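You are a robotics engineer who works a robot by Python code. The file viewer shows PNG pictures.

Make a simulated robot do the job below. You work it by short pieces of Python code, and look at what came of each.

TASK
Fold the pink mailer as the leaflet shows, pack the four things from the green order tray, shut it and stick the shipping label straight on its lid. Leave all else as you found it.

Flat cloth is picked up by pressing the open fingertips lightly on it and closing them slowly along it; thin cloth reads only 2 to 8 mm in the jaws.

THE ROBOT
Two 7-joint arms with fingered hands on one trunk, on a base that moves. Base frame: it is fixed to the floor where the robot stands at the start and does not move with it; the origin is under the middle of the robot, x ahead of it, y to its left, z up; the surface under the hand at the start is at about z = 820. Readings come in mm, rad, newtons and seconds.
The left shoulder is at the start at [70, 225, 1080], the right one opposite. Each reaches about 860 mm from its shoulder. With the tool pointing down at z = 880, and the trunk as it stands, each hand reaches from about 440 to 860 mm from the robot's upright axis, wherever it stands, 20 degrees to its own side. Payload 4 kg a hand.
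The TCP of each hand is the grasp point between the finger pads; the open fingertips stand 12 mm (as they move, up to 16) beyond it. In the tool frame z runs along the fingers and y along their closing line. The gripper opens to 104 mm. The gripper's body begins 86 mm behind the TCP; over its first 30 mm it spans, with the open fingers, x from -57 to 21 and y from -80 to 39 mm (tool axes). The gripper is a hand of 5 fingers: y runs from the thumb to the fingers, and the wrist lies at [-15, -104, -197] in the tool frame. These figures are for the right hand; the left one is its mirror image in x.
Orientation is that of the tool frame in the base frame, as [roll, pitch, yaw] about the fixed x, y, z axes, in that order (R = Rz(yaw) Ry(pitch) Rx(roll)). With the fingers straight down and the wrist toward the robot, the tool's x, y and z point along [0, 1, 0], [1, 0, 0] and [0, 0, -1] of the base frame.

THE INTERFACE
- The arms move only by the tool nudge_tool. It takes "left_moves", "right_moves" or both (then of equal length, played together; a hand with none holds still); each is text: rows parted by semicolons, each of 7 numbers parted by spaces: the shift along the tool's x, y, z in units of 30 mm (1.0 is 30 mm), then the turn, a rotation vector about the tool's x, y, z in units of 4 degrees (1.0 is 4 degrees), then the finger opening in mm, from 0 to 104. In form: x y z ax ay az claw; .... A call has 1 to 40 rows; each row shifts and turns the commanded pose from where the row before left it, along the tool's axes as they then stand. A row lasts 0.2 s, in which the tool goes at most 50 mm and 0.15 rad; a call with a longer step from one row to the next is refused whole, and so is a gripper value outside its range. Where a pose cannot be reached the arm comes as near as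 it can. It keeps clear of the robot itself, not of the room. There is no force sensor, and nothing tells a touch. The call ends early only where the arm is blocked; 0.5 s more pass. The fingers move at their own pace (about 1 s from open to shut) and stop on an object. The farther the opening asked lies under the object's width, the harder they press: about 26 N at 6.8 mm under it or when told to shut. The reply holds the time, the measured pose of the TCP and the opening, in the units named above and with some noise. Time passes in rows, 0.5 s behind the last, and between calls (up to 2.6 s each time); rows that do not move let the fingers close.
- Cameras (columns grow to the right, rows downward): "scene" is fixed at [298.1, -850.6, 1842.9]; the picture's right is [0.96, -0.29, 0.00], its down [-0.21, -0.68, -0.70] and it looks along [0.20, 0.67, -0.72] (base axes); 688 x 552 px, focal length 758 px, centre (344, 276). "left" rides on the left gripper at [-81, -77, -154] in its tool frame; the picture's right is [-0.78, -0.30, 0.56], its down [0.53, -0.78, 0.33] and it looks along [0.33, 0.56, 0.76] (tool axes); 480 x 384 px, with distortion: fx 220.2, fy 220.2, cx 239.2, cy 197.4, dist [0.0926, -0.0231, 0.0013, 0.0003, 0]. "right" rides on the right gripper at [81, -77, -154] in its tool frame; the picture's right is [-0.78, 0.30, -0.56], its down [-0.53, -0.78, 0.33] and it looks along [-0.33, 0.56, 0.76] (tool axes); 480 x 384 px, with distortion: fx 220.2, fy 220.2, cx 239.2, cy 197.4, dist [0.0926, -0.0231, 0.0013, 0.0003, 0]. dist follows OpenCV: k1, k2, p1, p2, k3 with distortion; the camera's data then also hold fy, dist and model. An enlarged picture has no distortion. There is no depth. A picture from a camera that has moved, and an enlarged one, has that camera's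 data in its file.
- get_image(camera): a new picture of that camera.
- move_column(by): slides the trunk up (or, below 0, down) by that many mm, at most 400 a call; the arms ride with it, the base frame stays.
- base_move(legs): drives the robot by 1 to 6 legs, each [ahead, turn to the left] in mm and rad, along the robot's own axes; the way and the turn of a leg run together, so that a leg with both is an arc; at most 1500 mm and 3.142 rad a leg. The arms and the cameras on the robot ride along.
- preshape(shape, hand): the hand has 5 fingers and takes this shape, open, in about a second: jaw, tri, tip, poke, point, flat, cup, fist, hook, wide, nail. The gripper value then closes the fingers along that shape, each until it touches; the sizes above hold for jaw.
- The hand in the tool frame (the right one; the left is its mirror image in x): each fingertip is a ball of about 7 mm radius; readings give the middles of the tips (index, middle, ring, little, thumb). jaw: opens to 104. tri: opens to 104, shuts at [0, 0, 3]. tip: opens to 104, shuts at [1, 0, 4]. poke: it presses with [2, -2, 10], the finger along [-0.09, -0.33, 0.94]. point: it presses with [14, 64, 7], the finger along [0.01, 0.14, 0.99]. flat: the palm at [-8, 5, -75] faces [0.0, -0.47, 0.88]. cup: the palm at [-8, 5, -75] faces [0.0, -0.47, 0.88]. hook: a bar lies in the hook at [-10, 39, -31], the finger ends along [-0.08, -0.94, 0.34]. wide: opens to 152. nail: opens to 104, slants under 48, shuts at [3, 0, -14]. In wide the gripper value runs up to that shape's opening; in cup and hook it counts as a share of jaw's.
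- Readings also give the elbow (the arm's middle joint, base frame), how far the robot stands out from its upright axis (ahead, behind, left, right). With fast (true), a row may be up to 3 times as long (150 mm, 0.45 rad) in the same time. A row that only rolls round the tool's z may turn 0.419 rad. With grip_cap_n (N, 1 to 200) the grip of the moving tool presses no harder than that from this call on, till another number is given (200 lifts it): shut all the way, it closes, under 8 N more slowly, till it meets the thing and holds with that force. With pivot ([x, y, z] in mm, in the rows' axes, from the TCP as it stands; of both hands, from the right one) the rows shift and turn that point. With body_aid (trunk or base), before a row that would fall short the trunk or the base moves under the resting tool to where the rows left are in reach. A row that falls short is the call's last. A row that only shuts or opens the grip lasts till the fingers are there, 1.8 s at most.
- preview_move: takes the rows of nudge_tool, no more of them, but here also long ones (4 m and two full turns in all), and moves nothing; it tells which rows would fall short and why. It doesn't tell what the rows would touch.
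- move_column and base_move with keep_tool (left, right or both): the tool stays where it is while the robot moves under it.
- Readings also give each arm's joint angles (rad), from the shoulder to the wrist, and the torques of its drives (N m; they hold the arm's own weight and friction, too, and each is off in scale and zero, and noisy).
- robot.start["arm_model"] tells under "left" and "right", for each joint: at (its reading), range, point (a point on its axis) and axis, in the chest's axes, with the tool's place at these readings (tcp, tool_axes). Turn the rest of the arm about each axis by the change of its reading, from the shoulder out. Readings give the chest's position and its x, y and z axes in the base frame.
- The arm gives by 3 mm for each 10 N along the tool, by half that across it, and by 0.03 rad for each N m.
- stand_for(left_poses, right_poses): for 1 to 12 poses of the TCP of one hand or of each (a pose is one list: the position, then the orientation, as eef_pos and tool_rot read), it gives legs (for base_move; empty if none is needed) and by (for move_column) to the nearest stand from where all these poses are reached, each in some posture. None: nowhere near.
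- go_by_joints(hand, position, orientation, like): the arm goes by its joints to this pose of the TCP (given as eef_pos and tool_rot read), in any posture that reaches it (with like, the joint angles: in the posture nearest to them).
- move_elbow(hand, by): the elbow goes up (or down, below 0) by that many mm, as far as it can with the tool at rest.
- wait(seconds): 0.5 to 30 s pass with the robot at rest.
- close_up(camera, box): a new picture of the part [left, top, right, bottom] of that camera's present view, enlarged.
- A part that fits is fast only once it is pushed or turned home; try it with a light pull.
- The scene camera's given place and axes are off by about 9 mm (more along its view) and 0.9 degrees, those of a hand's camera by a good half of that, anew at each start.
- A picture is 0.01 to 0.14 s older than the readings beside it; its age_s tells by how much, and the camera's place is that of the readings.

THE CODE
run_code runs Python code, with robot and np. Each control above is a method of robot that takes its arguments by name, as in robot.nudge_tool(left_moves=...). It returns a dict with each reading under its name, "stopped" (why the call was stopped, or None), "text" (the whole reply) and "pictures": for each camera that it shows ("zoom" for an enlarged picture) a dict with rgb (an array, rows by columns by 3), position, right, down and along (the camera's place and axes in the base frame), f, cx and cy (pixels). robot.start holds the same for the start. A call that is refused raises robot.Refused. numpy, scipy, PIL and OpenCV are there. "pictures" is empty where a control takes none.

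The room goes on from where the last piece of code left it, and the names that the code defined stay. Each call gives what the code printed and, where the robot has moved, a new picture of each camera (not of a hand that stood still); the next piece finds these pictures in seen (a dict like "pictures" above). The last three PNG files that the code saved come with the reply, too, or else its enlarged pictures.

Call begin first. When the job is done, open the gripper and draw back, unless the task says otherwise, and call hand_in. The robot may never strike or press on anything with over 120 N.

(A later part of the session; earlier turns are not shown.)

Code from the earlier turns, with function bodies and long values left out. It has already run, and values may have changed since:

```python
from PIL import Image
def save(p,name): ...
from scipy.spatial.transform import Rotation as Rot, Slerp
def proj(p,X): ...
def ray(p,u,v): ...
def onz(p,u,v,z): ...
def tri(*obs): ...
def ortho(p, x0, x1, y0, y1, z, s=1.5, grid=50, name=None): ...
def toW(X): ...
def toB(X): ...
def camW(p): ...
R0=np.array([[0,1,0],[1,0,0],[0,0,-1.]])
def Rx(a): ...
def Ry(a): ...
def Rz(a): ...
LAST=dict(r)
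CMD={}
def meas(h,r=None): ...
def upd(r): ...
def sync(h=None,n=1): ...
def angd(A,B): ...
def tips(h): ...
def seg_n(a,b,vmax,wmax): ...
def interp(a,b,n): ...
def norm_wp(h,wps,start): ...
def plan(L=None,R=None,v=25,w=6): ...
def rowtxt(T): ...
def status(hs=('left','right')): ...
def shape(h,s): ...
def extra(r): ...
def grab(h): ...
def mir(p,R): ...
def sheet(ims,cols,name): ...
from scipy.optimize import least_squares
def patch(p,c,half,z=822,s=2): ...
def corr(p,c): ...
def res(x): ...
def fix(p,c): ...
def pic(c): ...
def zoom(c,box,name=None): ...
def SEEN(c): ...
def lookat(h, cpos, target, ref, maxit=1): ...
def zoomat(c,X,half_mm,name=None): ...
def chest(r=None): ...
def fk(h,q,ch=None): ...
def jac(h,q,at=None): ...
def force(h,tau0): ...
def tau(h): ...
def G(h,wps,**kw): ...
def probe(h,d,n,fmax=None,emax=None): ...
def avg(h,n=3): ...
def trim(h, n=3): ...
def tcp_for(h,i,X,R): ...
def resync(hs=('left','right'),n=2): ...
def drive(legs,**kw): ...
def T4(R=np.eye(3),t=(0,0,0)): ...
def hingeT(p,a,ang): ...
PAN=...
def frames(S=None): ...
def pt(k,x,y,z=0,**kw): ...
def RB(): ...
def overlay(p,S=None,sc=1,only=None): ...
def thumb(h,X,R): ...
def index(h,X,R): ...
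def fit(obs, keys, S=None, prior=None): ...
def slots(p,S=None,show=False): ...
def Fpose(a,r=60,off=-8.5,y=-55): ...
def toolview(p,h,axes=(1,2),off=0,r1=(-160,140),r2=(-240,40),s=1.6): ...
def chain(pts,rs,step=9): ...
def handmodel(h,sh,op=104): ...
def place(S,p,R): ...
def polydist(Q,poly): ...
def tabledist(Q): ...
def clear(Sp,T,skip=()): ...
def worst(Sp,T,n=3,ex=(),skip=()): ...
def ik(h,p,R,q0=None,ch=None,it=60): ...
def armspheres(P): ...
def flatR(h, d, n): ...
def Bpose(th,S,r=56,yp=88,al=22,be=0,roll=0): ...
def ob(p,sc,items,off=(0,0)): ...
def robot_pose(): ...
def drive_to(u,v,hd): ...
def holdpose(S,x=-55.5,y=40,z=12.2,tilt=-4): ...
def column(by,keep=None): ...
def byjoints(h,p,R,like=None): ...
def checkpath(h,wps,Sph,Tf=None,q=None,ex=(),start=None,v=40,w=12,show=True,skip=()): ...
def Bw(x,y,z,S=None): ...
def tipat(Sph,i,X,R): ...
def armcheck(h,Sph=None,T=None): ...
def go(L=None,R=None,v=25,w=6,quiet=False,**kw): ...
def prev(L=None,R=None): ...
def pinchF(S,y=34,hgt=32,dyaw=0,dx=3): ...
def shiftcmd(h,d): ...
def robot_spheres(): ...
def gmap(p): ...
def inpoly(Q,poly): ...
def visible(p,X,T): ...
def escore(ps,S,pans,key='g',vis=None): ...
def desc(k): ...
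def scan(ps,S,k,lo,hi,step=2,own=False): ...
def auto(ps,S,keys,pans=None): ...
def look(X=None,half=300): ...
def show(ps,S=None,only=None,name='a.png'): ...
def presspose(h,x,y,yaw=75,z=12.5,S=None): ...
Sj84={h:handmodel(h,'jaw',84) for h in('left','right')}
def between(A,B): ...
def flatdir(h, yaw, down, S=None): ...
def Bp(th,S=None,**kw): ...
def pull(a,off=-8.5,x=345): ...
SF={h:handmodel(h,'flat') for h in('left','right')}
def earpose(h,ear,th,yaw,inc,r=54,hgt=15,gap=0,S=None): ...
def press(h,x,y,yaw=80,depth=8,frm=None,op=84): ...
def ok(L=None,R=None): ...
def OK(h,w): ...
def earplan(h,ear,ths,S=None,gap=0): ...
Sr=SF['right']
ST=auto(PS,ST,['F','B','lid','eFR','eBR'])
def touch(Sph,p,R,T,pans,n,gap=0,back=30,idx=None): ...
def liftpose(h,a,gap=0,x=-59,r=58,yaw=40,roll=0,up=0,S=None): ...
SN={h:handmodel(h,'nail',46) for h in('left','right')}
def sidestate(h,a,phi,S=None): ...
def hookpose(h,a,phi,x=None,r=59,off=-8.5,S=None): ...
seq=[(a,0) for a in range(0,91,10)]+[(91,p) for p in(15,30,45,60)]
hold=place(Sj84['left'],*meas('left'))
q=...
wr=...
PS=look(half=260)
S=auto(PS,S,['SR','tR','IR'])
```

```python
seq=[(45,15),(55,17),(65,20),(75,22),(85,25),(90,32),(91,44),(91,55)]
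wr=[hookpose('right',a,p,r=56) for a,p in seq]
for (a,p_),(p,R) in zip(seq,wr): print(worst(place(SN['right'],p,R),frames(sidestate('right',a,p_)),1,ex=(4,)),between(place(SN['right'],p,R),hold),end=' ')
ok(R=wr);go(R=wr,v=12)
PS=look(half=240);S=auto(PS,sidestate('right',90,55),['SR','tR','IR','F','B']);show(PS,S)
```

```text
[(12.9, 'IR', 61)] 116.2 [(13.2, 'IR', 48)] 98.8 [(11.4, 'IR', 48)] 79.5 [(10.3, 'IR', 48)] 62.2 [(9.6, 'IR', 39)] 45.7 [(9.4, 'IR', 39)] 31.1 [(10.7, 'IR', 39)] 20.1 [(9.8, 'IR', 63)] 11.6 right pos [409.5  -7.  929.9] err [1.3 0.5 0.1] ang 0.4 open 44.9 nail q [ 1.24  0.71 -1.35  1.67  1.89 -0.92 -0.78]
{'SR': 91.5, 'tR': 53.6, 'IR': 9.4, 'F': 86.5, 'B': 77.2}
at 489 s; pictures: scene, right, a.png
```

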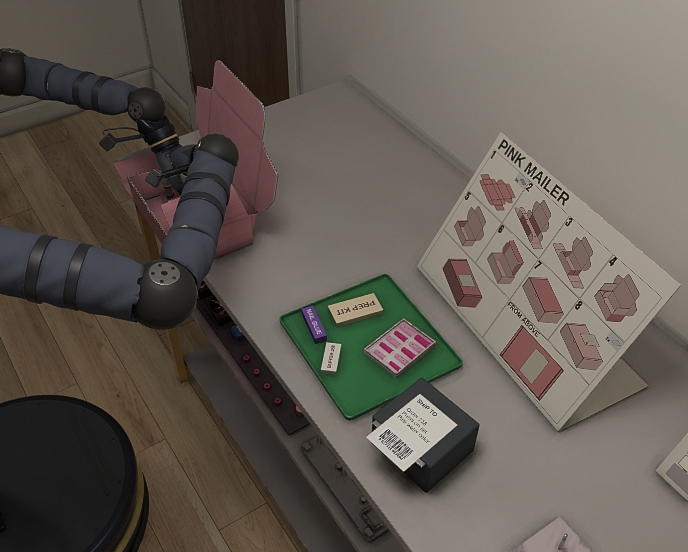

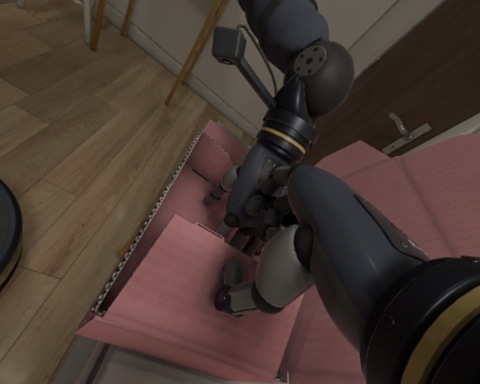

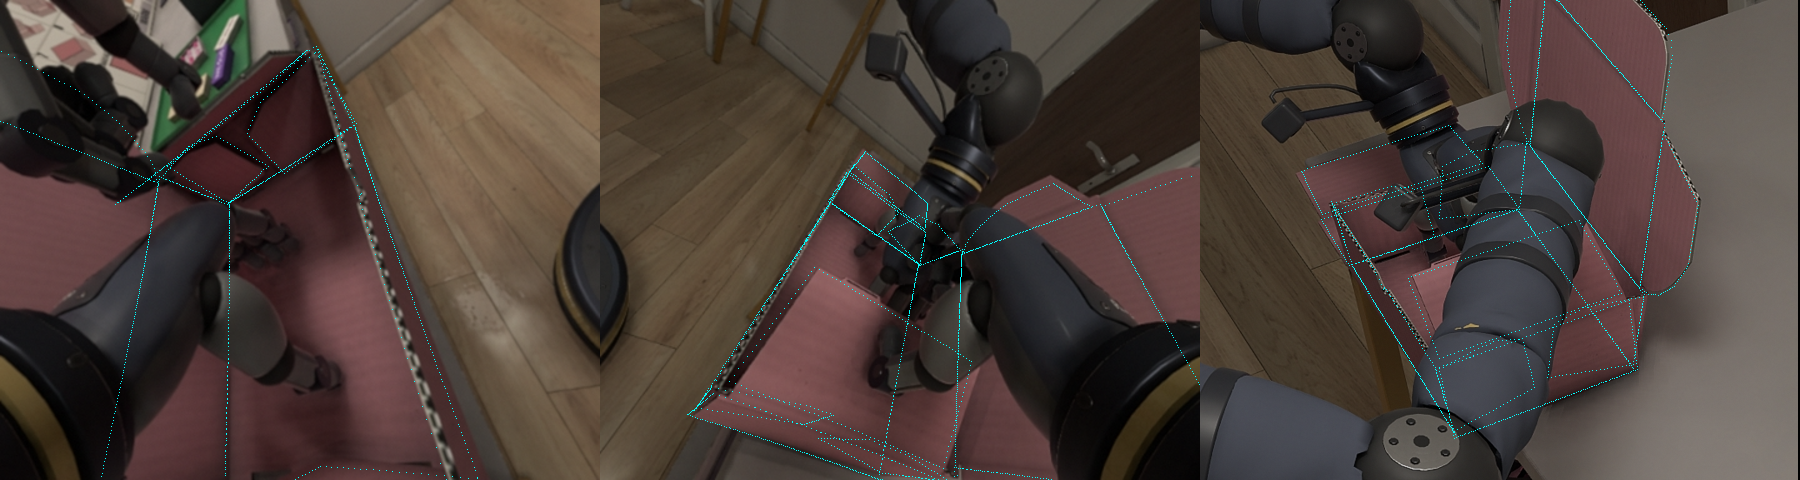

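```python
wr=[hookpose('right',a,p,r=56,x=-12) for a,p in((91,40),(85,28),(72,25),(60,22),(48,20))]
go(R=wr,v=14)
PS=look(half=240)
best=max(((escore(PS,sidestate('right',a,p),['SR','tR','IR'])[0],a,p) for a in range(35,85,3) for p in range(5,60,5)));print(best)
S=auto(PS,sidestate('right',best[1],best[2]),['SR','tR','IR']);show(PS,S)
```

```text
right pos [ 405.3 -134.8  922.7] err [ 1.8 -0.8 -1. ] ang 0.2 open 45.6 nail q [ 1.11  0.99 -1.23  1.65  2.14 -1.04 -1.15]
(np.float32(317.89847), 80, 20)
{'SR': 81.0, 'tR': -0.8, 'IR': 18.4}
at 492 s; pictures: scene, right, a.png
```

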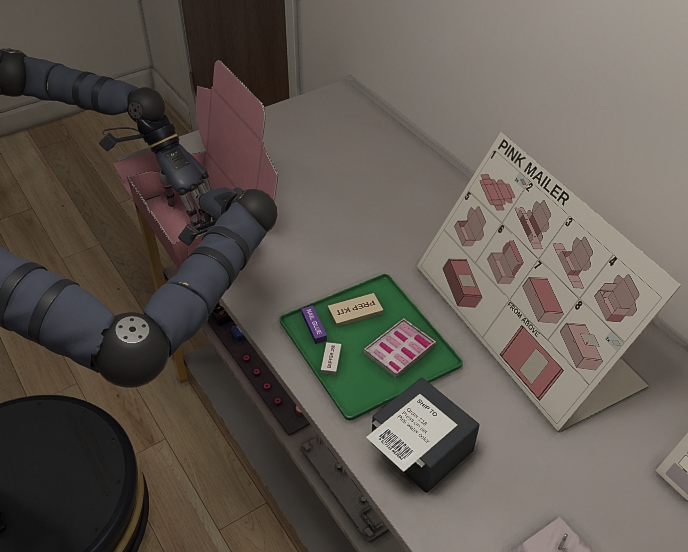

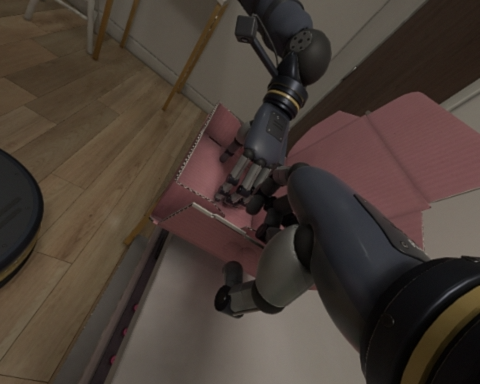

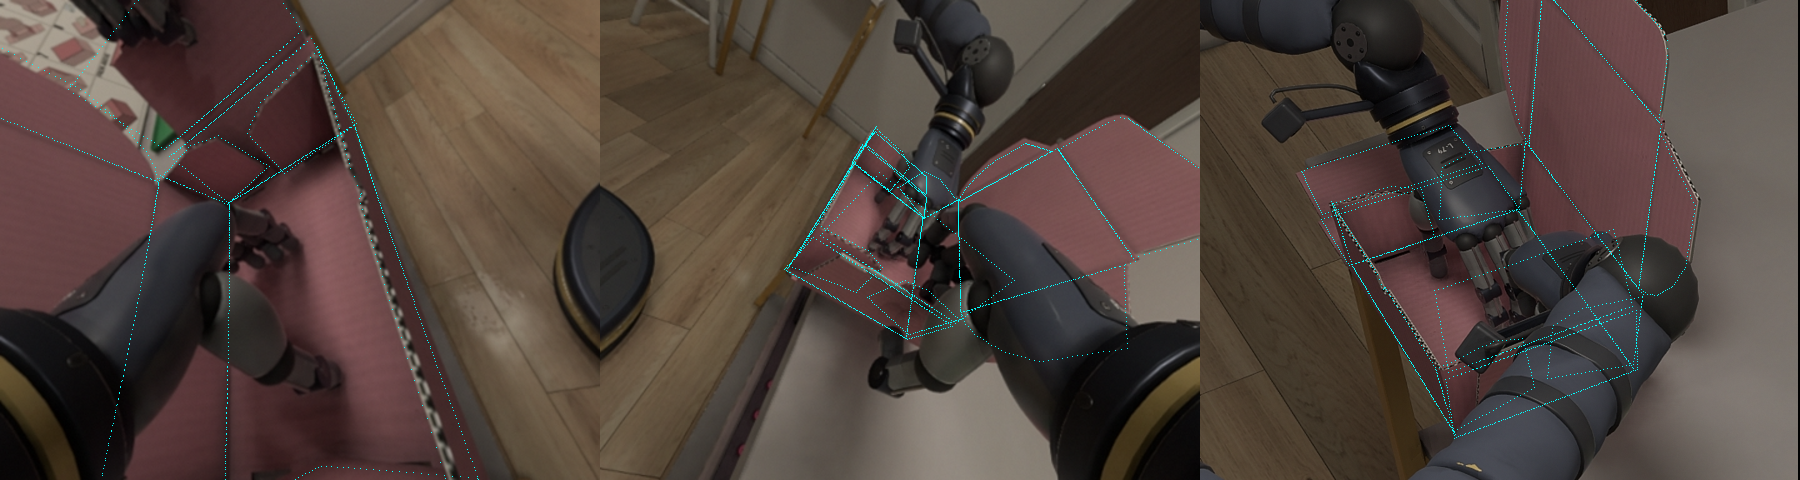

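```python
p,R=CMD['right']
go(R=[(p+[0,0,30],),(p+[0,-10,80],),(p+[-40,-110,110],)],v=15)
shape('right','jaw')
PS=look(half=240)
sc=sorted(((escore(PS,sidestate('right',a,p),['SR','tR','IR'])[0],a,p) for a in range(35,85,3) for p in range(5,60,4)),reverse=True);print(sc[:5]);best=sc[0]
S=auto(PS,sidestate('right',best[1],best[2]),['SR','tR','IR']);show(PS,S)
```

```text
right pos [ 365.6 -244.1 1035.4] err [ 2.  -0.1  1.7] ang 0.3 open 45.6 nail q [ 1.24  1.26 -1.11  1.68  2.33 -1.33 -1.17]
right jaw 95.3 [[5.0, 56.5, 3.0], [-11.1, 55.5, 4.6], [-28.4, 54.0, 1.2], [-43.9, 49.6, -15.9], [1.1, -58.2, 2.3]] []
[(np.float32(414.48746), 83, 29), (np.float32(409.84363), 83, 25), (np.float32(403.7577), 83, 13), (np.float32(401.59875), 83, 9), (np.float32(399.8056), 83, 5)]
{'SR': 82.8, 'tR': 11.8, 'IR': 15.0}
at 496 s; pictures: scene, right, a.png
```

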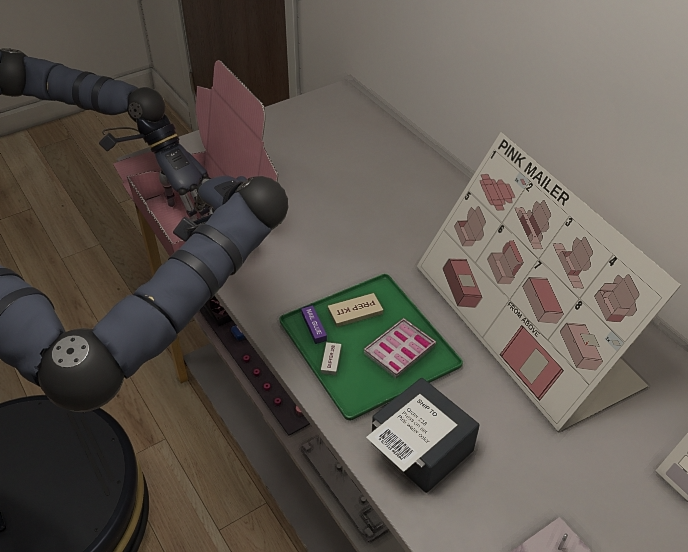

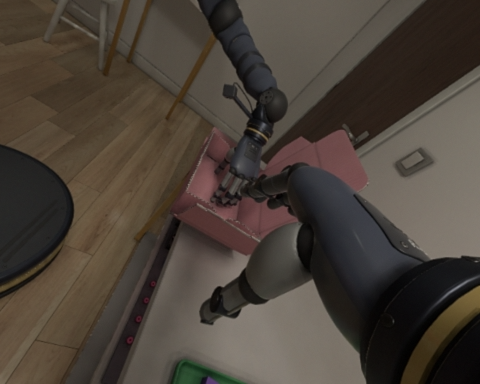

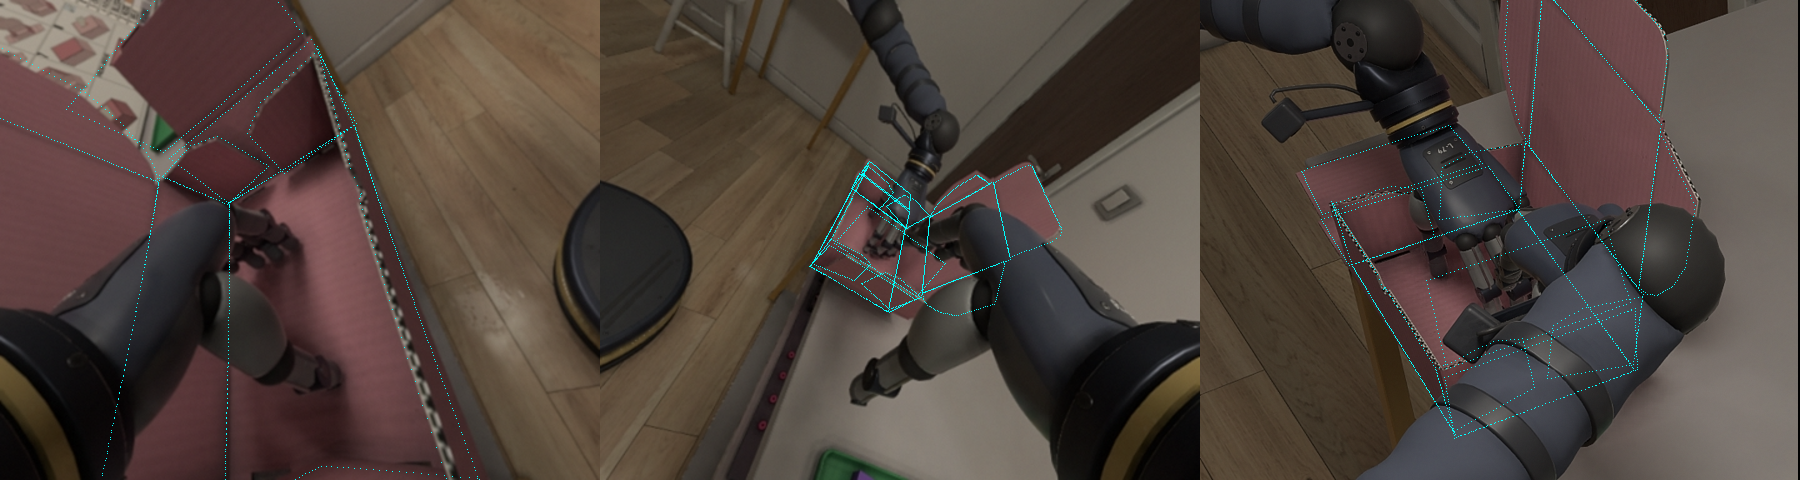

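```python
def fit2(obs,S,sd):
    best=None
    for a0 in(50,75):
        S1=fit(obs,['S'+sd,'t'+sd,'I'+sd],dict(S,**{'S'+sd:a0,'t'+sd:15,'I'+sd:15}))
    return S1
S=fit2(ob(PS[0],1.25,[('IR',(70.5,-269),(112,67)),('IR',(75,-199),(178,139))]),ST,'R')
z=zoom('right',[150,150,290,270]);show([PS[0],z],S,only=['SR','tR','IR','base'])
```

```text
{'SR': 54.7, 'tR': 78.4, 'IR': -60.5} res [-0.9 -1.6  2.   1.4]
{'SR': 54.7, 'tR': 78.4, 'IR': -60.5} res [-0.9 -1.6  2.   1.4]
at 496 s; pictures: a.png
```

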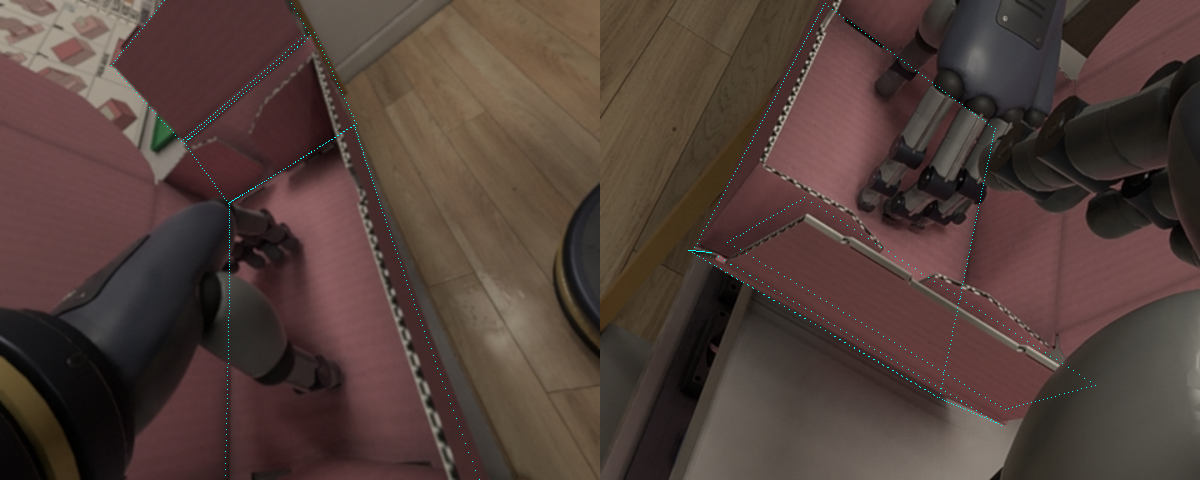

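```python
def fitside(h,obs,a0=55,p0=20):
    def rs(x):
        T=frames(sidestate(h,*x));return np.concatenate([proj(p,(T[k]@[xy[0],xy[1],0,1])[:3])-uv for p,k,xy,uv in obs])
    s=least_squares(rs,[a0,p0]);print(s.x.round(1),s.fun.round(1));return s.x
a0,p0=fitside('right',ob(PS[0],1.25,[('IR',(70.5,-269),(112,67)),('IR',(75,-199),(178,139))])+ob(z,1.25,[('IR',(-70.5,-269),(207,217)),('SR',(-78,-192),(92,250))]))
def rollpose(h,a,phi,gap=0,r=52,x=-3,S=None,dz=0):
    sd='R' if h=='right' else 'L';s=-1 if h=='right' else 1;S=sidestate(h,a,phi,S);T=frames(S);A=T['I'+sd]
    tau_=np.interp(a+phi,[70,120,150,180,210,240,270],[50,48,41,26,13,4,0])
    R=Rz(S['yaw']-s*90)@Ry(-tau_)@R0;X=(A@[x,s*(199+r),-8.5,1])[:3]
    w=120-s*((X-T['base'][:3,3])@T['base'][:3,1])
    op=float(np.clip((w+8.5)/np.cos(np.radians(tau_))-14.5,0,104)) if a+phi>=150 else 56.
    Sph=handmodel(h,'jaw',op);(p,R),i=touch(Sph,X-R@Sph[1,:3],R,T,['I'+sd],A[:3,2],gap,back=6,idx=[0,1,2]+list(range(22,54)))
    return (p+[0,0,dz],R,op)
seq=[(a0,p0),(65,22),(78,24),(88,28),(91,45),(91,60),(91,75),(91,90),(91,105),(91,120),(90.5,135),(90.5,150),(90,165),(90,180)]
q=None
for a,ph_ in seq:
    p,R,op=rollpose('right',a,ph_);T=frames(sidestate('right',a,ph_));Sp=place(handmodel('right','jaw',op),p,R);q,e,m,P=ik('right',p,R,q)
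    print(round(a),round(ph_),'op %.0f'%op,'thumb',((Sp[4,:3]-T['base'][:3,3])@T['base'][:3,:3]).round(0),round(e,1),round(m,2),worst(Sp,T,3),between(Sp,hold))
```

```text
[52.1 23.1] [ 0.3 -5.8  3.2 -3.9 -7.  -4.7 11.8  7.1]
52 23 op 56 thumb [ -14. -236.   58.] 0.0 0.26 [(0.1, 'IR', 36), (44.4, 'tR', 0), (51.4, 'SR', 0)] 153.3
65 22 op 56 thumb [ -14. -210.   71.] 0.0 0.26 [(0.1, 'IR', 1), (44.4, 'tR', 1), (51.4, 'SR', 0)] 135.3
78 24 op 56 thumb [ -14. -180.   78.] 0.0 0.27 [(0.1, 'IR', 0), (36.7, 'tR', 4), (37.3, 'SR', 4)] 111.2
88 28 op 56 thumb [ -14. -154.   78.] 0.0 0.28 [(0.1, 'IR', 0), (23.6, 'SR', 4), (23.6, 'tR', 4)] 87.0
91 45 op 56 thumb [ -14. -136.   72.] 0.0 0.3 [(0.1, 'IR', 0), (8.8, 'SR', 4), (8.8, 'tR', 4)] 64.0
91 60 op 57 thumb [ -14. -129.   65.] 0.0 0.32 [(0.1, 'IR', 0), (2.2, 'SR', 4), (4.5, 'tR', 4)] 50.6
91 75 op 60 thumb [ -14. -129.   59.] 0.0 0.4 [(0.1, 'IR', 0), (2.0, 'SR', 4), (8.6, 'tR', 4)] 38.5
91 90 op 60 thumb [ -14. -129.   54.] 0.0 0.59 [(0.1, 'IR', 0), (1.8, 'SR', 4), (8.2, 'tR', 58)] 28.7
91 105 op 57 thumb [ -14. -129.   48.] 0.0 0.77 [(0.1, 'IR', 0), (1.6, 'SR', 4), (7.8, 'tR', 57)] 21.2
91 120 op 52 thumb [ -14. -129.   43.] 0.0 0.87 [(0.1, 'IR', 0), (1.3, 'SR', 4), (7.0, 'tR', 56)] 17.1
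90 135 op 44 thumb [ -14. -129.   36.] 0.0 0.86 [(0.1, 'IR', 1), (0.8, 'SR', 4), (7.4, 'tR', 56)] 18.9
90 150 op 35 thumb [ -14. -129.   31.] 0.0 0.86 [(0.1, 'IR', 0), (0.7, 'SR', 4), (7.5, 'tR', 56)] 23.3
90 165 op 23 thumb [ -14. -129.   25.] 0.0 0.87 [(0.1, 'IR', 0), (0.4, 'SR', 4), (6.2, 'eFR', 1)] 28.0
90 180 op 10 thumb [ -14. -129.   21.] 0.0 0.87 [(-6.2, 'eFR', 1), (0.1, 'IR', 1), (0.3, 'SR', 4)] 35.7
at 496 s; pictures: none, as the robot has not moved
```

```python
pre=rollpose('right',a0,p0,gap=22)
wr=[(pre[0]+[0,-35,50],pre[1],56),pre]
checkpath('right',wr,lambda o:handmodel('right','jaw',o),Tf=frames(sidestate('right',a0,p0)))
path=[rollpose('right',*s) for s in seq]
ok(R=wr+path)
go(R=wr);go(R=path[:10],v=10,w=4,grip_cap_n=25)
print(LAST['right_fingertips'])
PS=look(half=200);show(PS,sidestate('right',91,120))
```

```text
0 q [ 0.68  1.02 -0.76  1.27  2.7  -1.43 -1.68] err 0.0 marg 0.16 (56.7, 'IR', 0) (142.0, 'table', 20)
1 q [ 0.59  0.92 -0.71  1.25  2.61 -1.39 -1.73] err 0.0 marg 0.23 (22.0, 'IR', 36) (93.7, 'table', 20)
right pos [ 397.8 -201.   902.3] err [-0.7  1.5 -0.7] ang 0.4 open 55.8 jaw q [ 0.6   0.92 -0.72  1.25  2.61 -1.39 -1.72]
right pos [405.5 -61.7 877.7] err [1.9 1.7 3.7] ang 0.5 open 51.5 jaw q [ 0.92  0.77 -1.04  1.64  1.8  -1.05 -0.96]
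[[5.9, 32.0, 3.3], [-11.5, 34.3, 4.1], [-26.9, 31.3, 0.4], [-43.1, 32.2, -12.0], [0.2, -32.3, 3.5]]
at 504 s; pictures: scene, right, a.png
```

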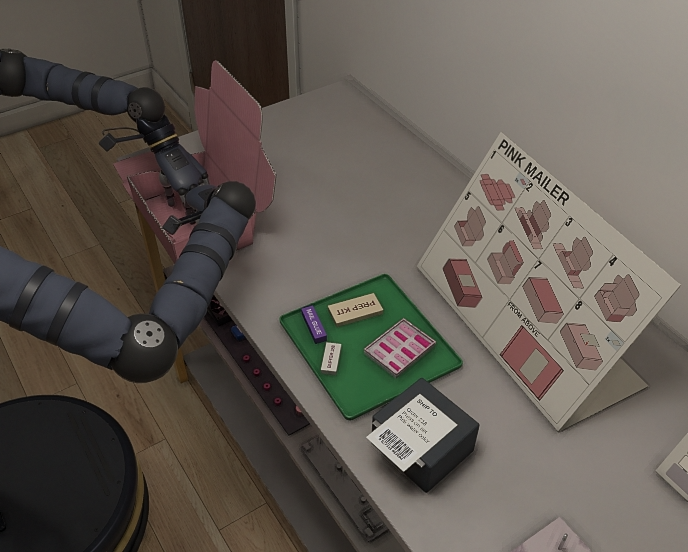

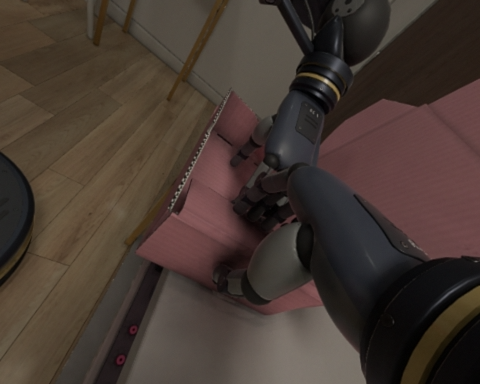

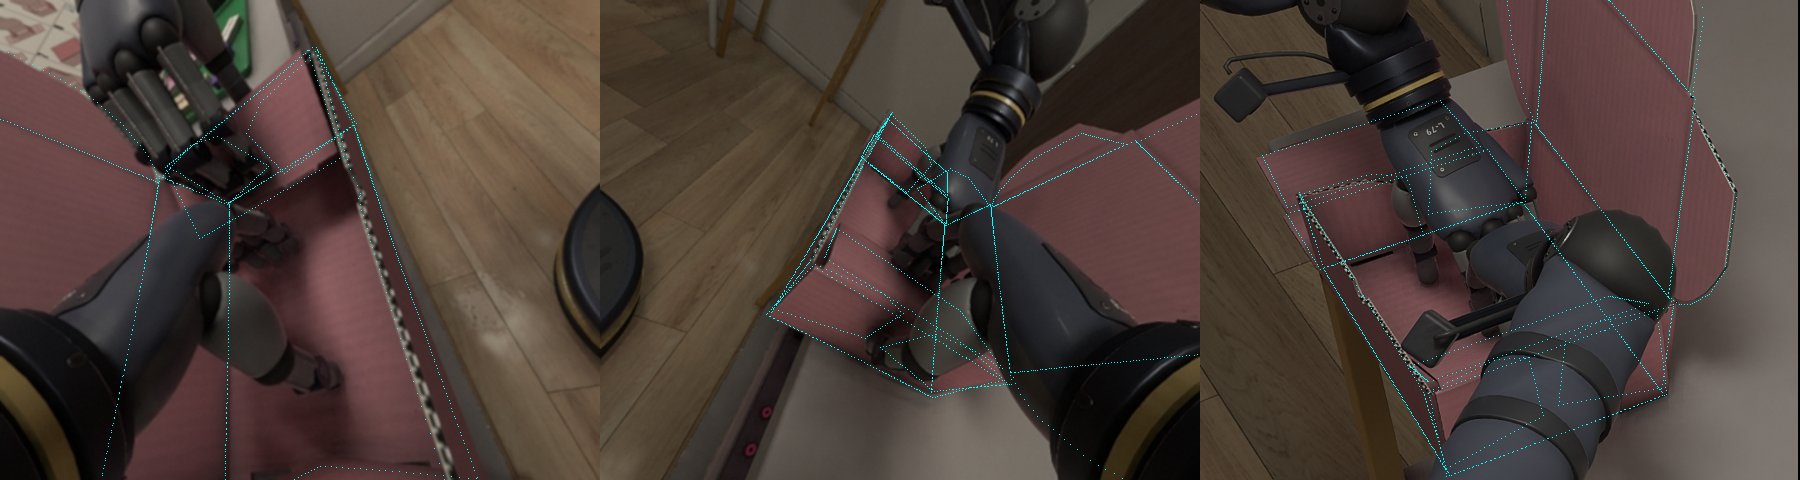

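```python
print(ST)
print(seq)
print(status())
```

```text
{'F': np.float64(86.56022910187589), 'B': 78, 'lid': 0, 'tuck': np.float64(-0.07582245437708074), 'eFL': np.float64(94.23453869417672), 'eBL': np.float64(88.4486843711341), 'dL': 0.0, 'SL': 0.0, 'tL': 0.0, 'IL': 0.0, 'eFR': 98, 'eBR': np.float64(92.63506216180024), 'dR': 0.0, 'SR': 0.0, 'tR': 0.0, 'IR': 0.0, 'u': np.float64(421.12741008484073), 'v': np.float64(32.78357219849607), 'yaw': np.float64(-2.0798235317449603), 'z': 821.6, 'roll': 0.0, 'pitch': 0.0}
[(np.float64(52.10071885346033), np.float64(23.09153774804603)), (65, 22), (78, 24), (88, 28), (91, 45), (91, 60), (91, 75), (91, 90), (91, 105), (91, 120), (90.5, 135), (90.5, 150), (90, 165), (90, 180)]
left pos [415.1  53.1 833.1] err [-1.8 -2.5  7. ] ang 0.3 open 82.7 jaw q [ 1.06  0.53 -1.3   1.57  1.45 -0.97 -0.52]
right pos [405.5 -61.7 877.7] err [1.9 1.7 3.7] ang 0.5 open 51.5 jaw q [ 0.92  0.77 -1.04  1.64  1.8  -1.05 -0.96]
None
at 504 s; pictures: none, as the robot has not moved
```

```python
print(PAN)
for w in path[8:]: print(np.round(w[0],1),np.round(w[1][:,2],2),w[2])
PS=look(Bw(0,-60,60),250);show(PS,sidestate('right',91,120))
```

```text
{'base': (None, None, None, [(-76, -120), (76, -120), (76, 120), (-76, 120)]), 'F': ('base', (-76, 0), (0, 1, 0), [(-76, -116), (-148, -116), (-148, -9), (-139, 0), (-148, 9), (-148, 116), (-76, 116)]), 'B': ('base', (76, 0), (0, -1, 0), [(76, -116), (148, -116), (148, 116), (76, 116)]), 'lid': ('B', (148, 0), (0, -1, 0), [(148, -108), (296, -108), (296, 108), (148, 108)]), 'tuck': ('lid', (296, 0), (0, -1, 0), [(296, -104), (350, -104), (360, -100), (364, -90), (364, 90), (360, 100), (350, 104), (296, 104)]), 'eFL': ('F', (0, 116), (1, 0, 0), [(-79, 116), (-79, 189), (-132, 189), (-144, 166), (-146, 116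)]), 'eBL': ('B', (0, 116), (1, 0, 0), [(79, 116), (79, 189), (131, 189), (143, 166), (146, 116)]), 'dL': ('lid', (0, 108), (1, 0, 0), [(149, 108), (153, 123), (162, 137), (185, 158), (212, 172), (266, 172), (289, 108)]), 'SL': ('base', (0, 120), (1, 0, 0), [(-78, 120), (-78, 192), (78, 192), (78, 120)]), 'tL': ('SL', (0, 192), (1, 0, 0), [(-75, 192), (-75, 199), (75, 199), (75, 192)]), 'IL': ('tL', (0, 199), (1, 0, 0), [(-75, 199), (-70.5, 269), (70.5, 269), (75, 199)]), 'eFR': ('F', (0, -116), (-1, 0, 0), [(-79, -116), (-79, -189), (-132, -189), (-144, -166), (-146, -116)]), 'eBR': ('B', (0, -116), (-1, 0, 0), [(79, -116), (79, -189), (131, -189), (143, -166), (146, -116)]), 'dR': ('lid', (0, -108), (-1, 0, 0), [(149, -108), (153, -123), (162, -137), (185, -158), (212, -172), (266, -172), (289, -108)]), 'SR': ('base', (0, -120), (-1, 0, 0), [(-78, -120), (-78, -192), (78, -192), (78, -120)]), 'tR': ('SR', (0, -192), (-1, 0, 0), [(-75, -192), (-75, -199), (75, -199), (75, -192)]), 'IR': ('tR', (0, -199), (-1, 0, 0), [(-75, -199), (-70.5, -269), (70.5, -269), (75, -199)])}
[403.7 -62.4 883.6] [ 0.01  0.33 -0.95] 57.14246572403849
[403.6 -63.4 874. ] [ 0.01  0.22 -0.98] 51.9552935506337
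[403.5 -66.5 864.7] [ 0.01  0.15 -0.99] 44.2513049647221
[403.4 -70.8 856.5] [ 0.    0.07 -1.  ] 34.52486868159651
[403.1 -76.6 849.8] [ 0.    0.03 -1.  ] 22.631693522834183
[402.9 -83.  845.6] [ 0.  0. -1.] 9.5000000000001
at 504 s; pictures: a.png
```

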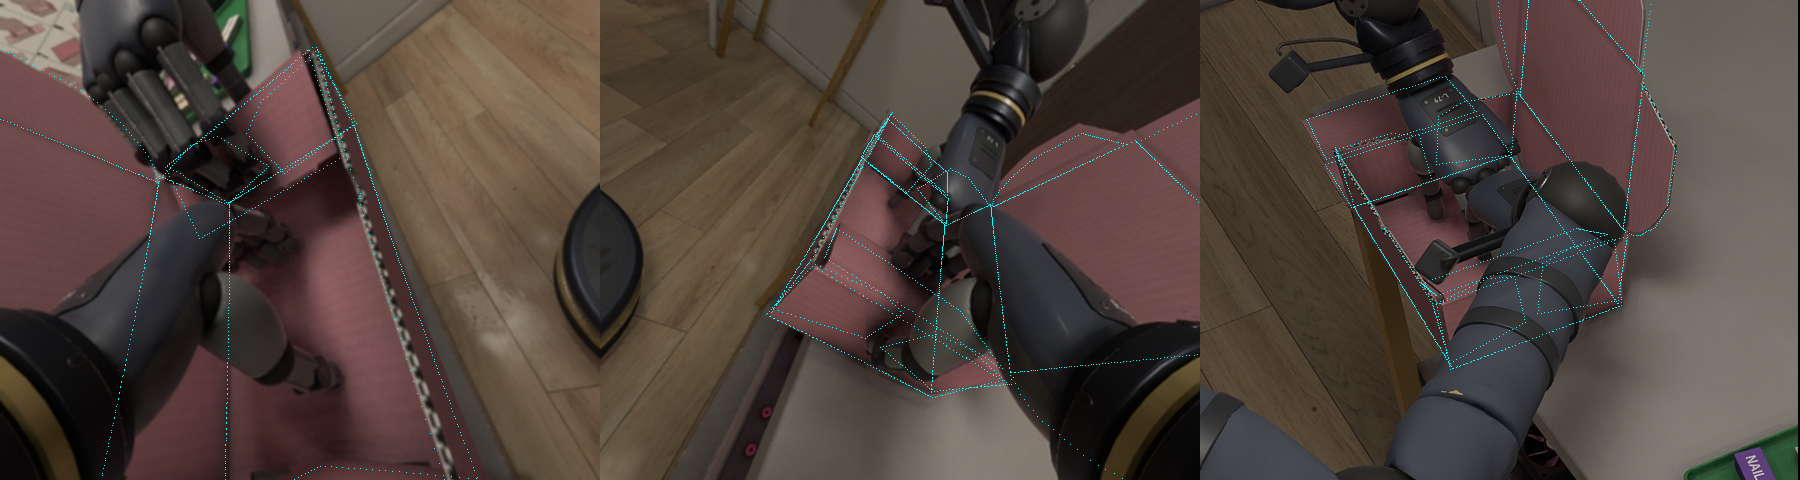

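```python
go(R=path[10:12],v=10,w=4)
print(np.round(tips('right'),1))
PS=look(Bw(0,-60,60),250);show(PS,sidestate('right',90.5,150),only=['SR','tR','IR','F','base'])
zoomat('left',Bw(0,-105,40),110,'b.png');zoomat('right',Bw(0,-115,40),110,'c.png')
```

```text
right pos [405.6 -65.2 874.2] err [ 2.2  5.7 17.7] ang 2.8 open 52.6 jaw q [ 0.97  0.75 -1.1   1.66  1.69 -1.09 -0.86]
[[400.9 -29.9 875.8]
 [418.1 -27.3 876.1]
 [434.7 -33.5 878.7]
 [449.4 -36.  890.6]
 [404.3 -94.6 867.6]]
at 506 s; pictures: scene, right, a.png, b.png, c.png
```

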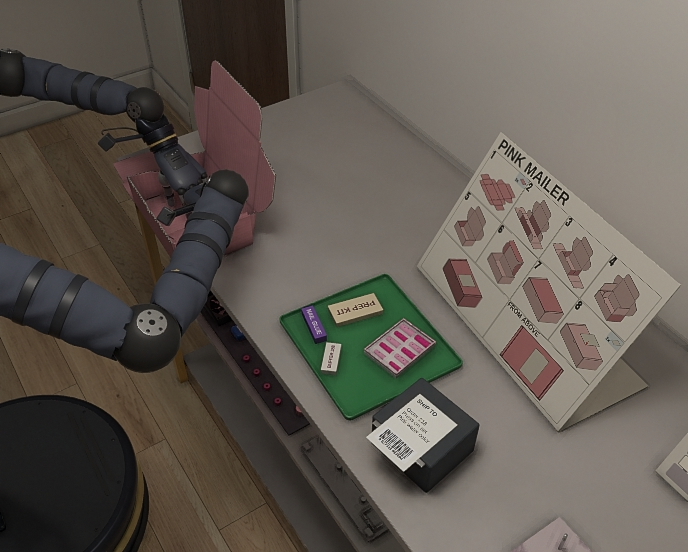

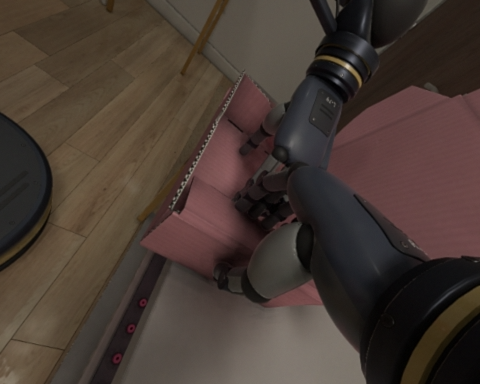

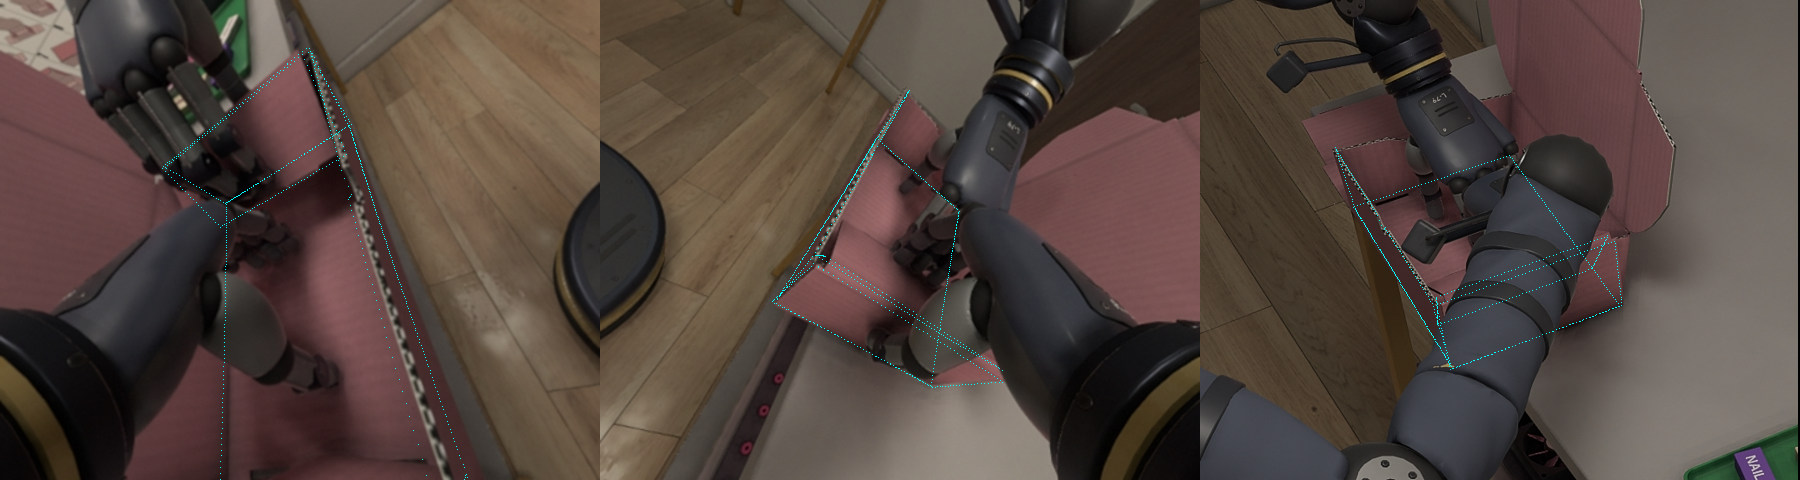

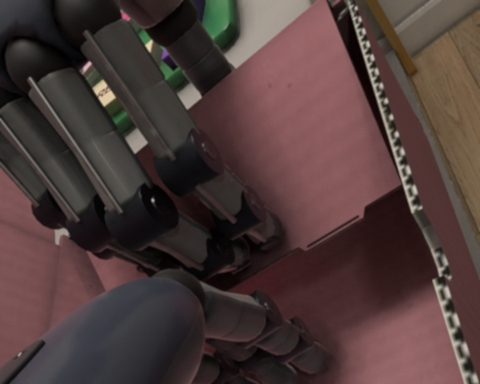

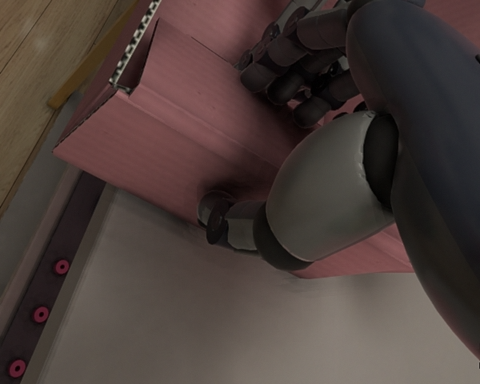

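```python
t1=tau('right')
go(R=[path[10],path[9]],v=10,w=4)
print(force('right',t1))
print(np.round(tips('right'),1));print(np.round(tips('left'),1))
a=zoomat('left',Bw(-60,-100,55),55);b=zoomat('right',Bw(-65,-112,60),40);c=zoomat('scene',Bw(-60,-110,60),60)
d=zoomat('left',Bw(60,-100,55),55);e=zoomat('right',Bw(-20,-60,40),60);f=zoomat('scene',Bw(70,-110,60),60)
sheet([x['rgb'][:384,:480] if x['rgb'].shape[1]==480 else np.array(Image.fromarray(x['rgb']).resize((480,384))) for x in (a,b,c,d,e,f)],3,'a.png')
```

```text
right pos [405.2 -65.2 874.1] err [ 1.5 -1.8  0.1] ang 0.1 open 53.2 jaw q [ 0.91  0.77 -1.04  1.64  1.79 -1.06 -0.96]
[  0.987  -5.085 -26.706]
[[399.9 -29.6 878.5]
 [417.3 -29.1 879.7]
 [434.4 -34.3 881.6]
 [449.2 -38.1 893. ]
 [404.5 -95.  863.9]]
[[416.8   3.1 831. ]
 [433.2   6.3 831.3]
 [448.8   8.6 834.6]
 [466.3  11.3 849.9]
 [406.5 103.2 831.1]]
at 507 s; pictures: scene, right, a.png
```

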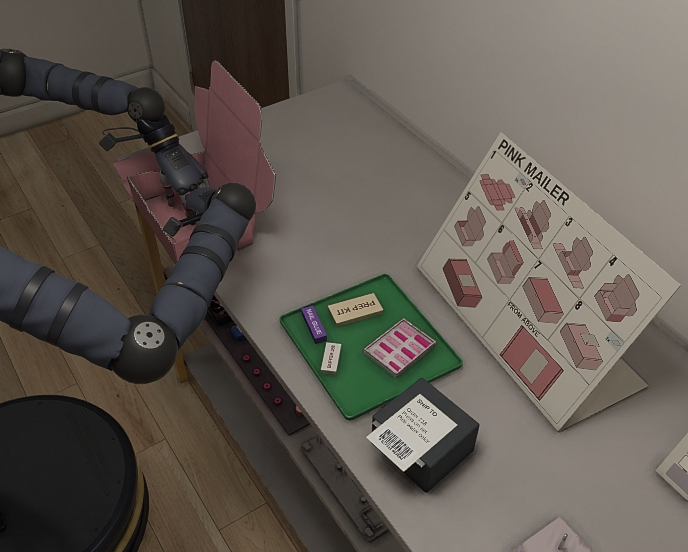

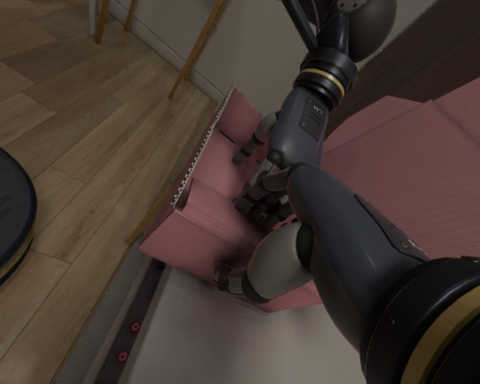

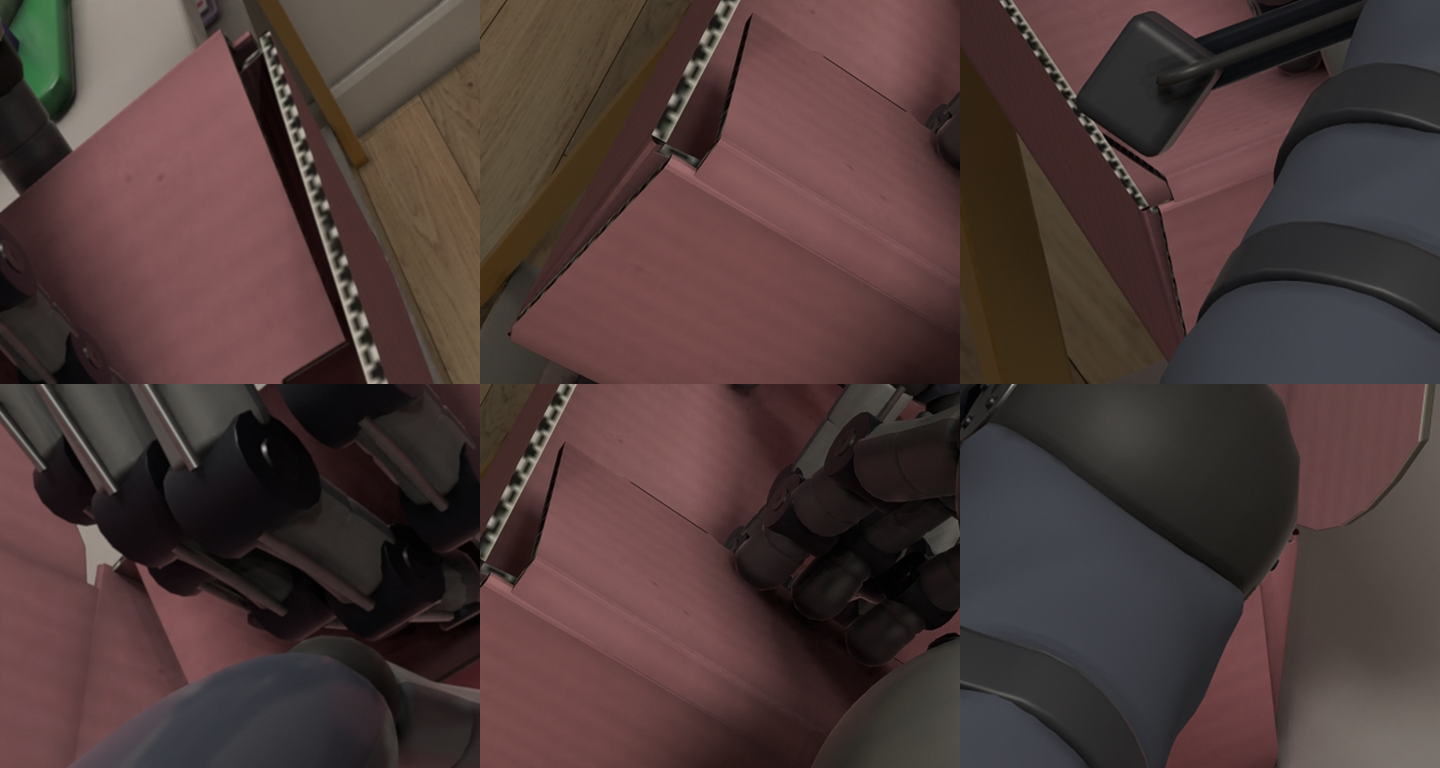

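```python
S=sidestate('right',91,120)
obs=[(b,'SR',(-78,-192),(188,156)),(b,'IR',(-75,-199),(240,140)),(b,'IR',(-70.5,-269),(272,14)),(b,'SR',(-78,-120),(32,335)),(a,'IR',(-75,-199),(222,32)),(a,'IR',(-70.5,-269),(344,340)),
 (b,'F',(-148,-116),(178,137)),(a,'F',(-148,-116),(266,38))]
S1=fit(obs,['SR','tR','IR','F','u','v'],S)
back=[path[8],path[7],path[6],path[5]]
go(R=back,v=12,w=4)
PS=look(Bw(0,-60,60),250);show(PS,sidestate('right',91,60),only=['SR','tR','IR','F','base','eFR','eBR','B'])
zoomat('left',Bw(0,-105,50),110,'b.png');zoomat('right',Bw(0,-115,60),110,'c.png')
```

```text
{'SR': 90.7, 'tR': 40.1, 'IR': 79.0, 'F': 86.0, 'u': 422.8, 'v': 31.8} res [ 3.8  4.7 -3.7 -6.9  6.1  6.2 -4.3 -3.9  4.8 -3.7 -5.6  2.9  4.  -1.8 -2.2 -9.5]
right pos [402.5 -70.4 909.7] err [-0.9 -0.3 -2.2] ang 0.2 open 54.1 jaw q [ 0.65  0.78 -0.76  1.54  2.26 -1.06 -1.4 ]
at 509 s; pictures: scene, right, a.png, b.png, c.png
```

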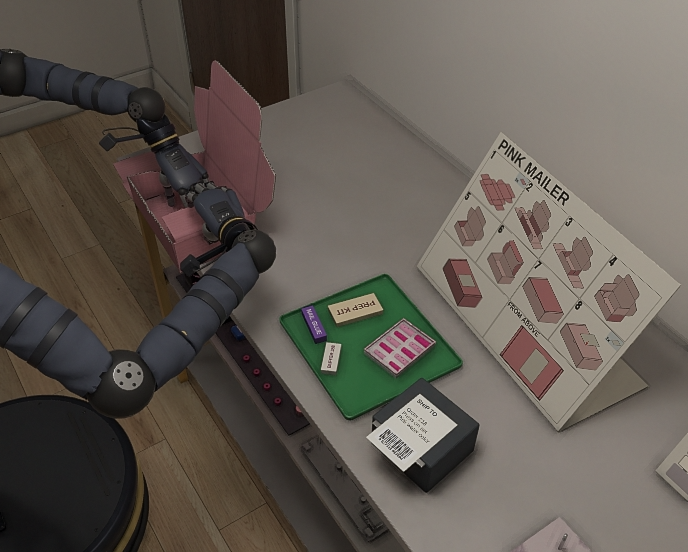

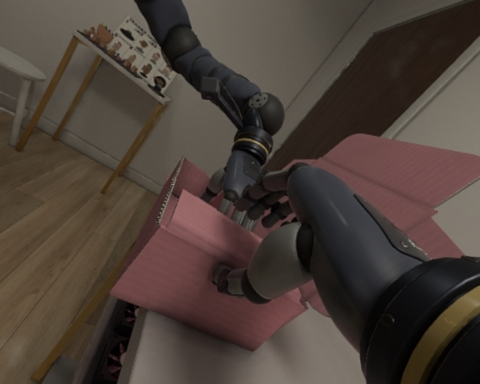

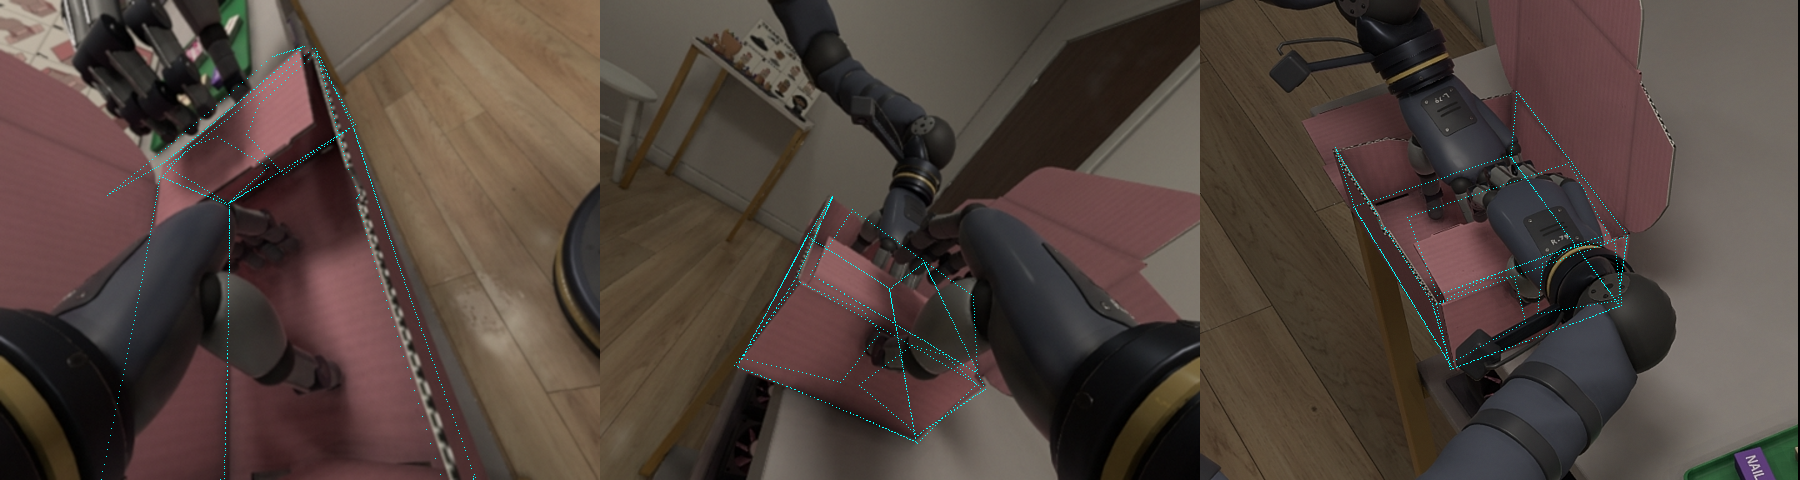

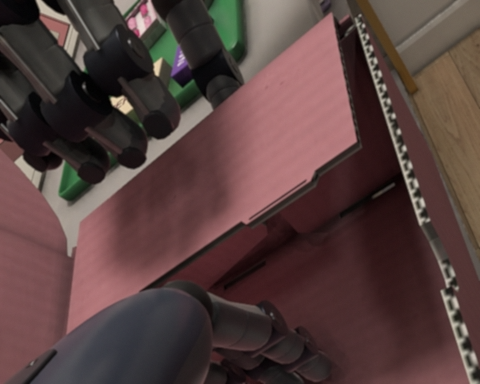

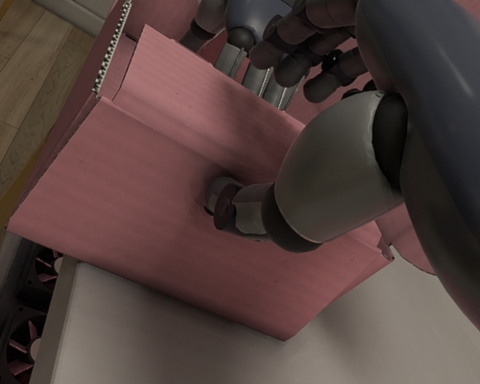

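```python
def br(p,g=0.6):
    q=dict(p);q['rgb']=(255*(p['rgb']/255.)**g).astype(np.uint8);return q
a=br(zoomat('left',Bw(-25,-110,15),60));b=br(zoomat('left',Bw(30,-110,15),60));c=br(zoomat('right',Bw(-74,-110,75),25));d=br(zoomat('left',Bw(-74,-112,70),25))
S2=dict(ST,SR=91,tR=42,IR=45)
ims=[np.array(Image.fromarray(x['rgb']).resize((840,672),Image.BICUBIC)) for x in (a,b)]+[overlay(x,S2,sc=1.75,only=['eFR','eBR','base','IR']) for x in (a,b)]
sheet(ims,2,'a.png')
sheet([np.array(Image.fromarray(x['rgb']).resize((840,672),Image.BICUBIC)) for x in (c,d)],2,'b.png')
```

```text
at 509 s; pictures: a.png, b.png
```

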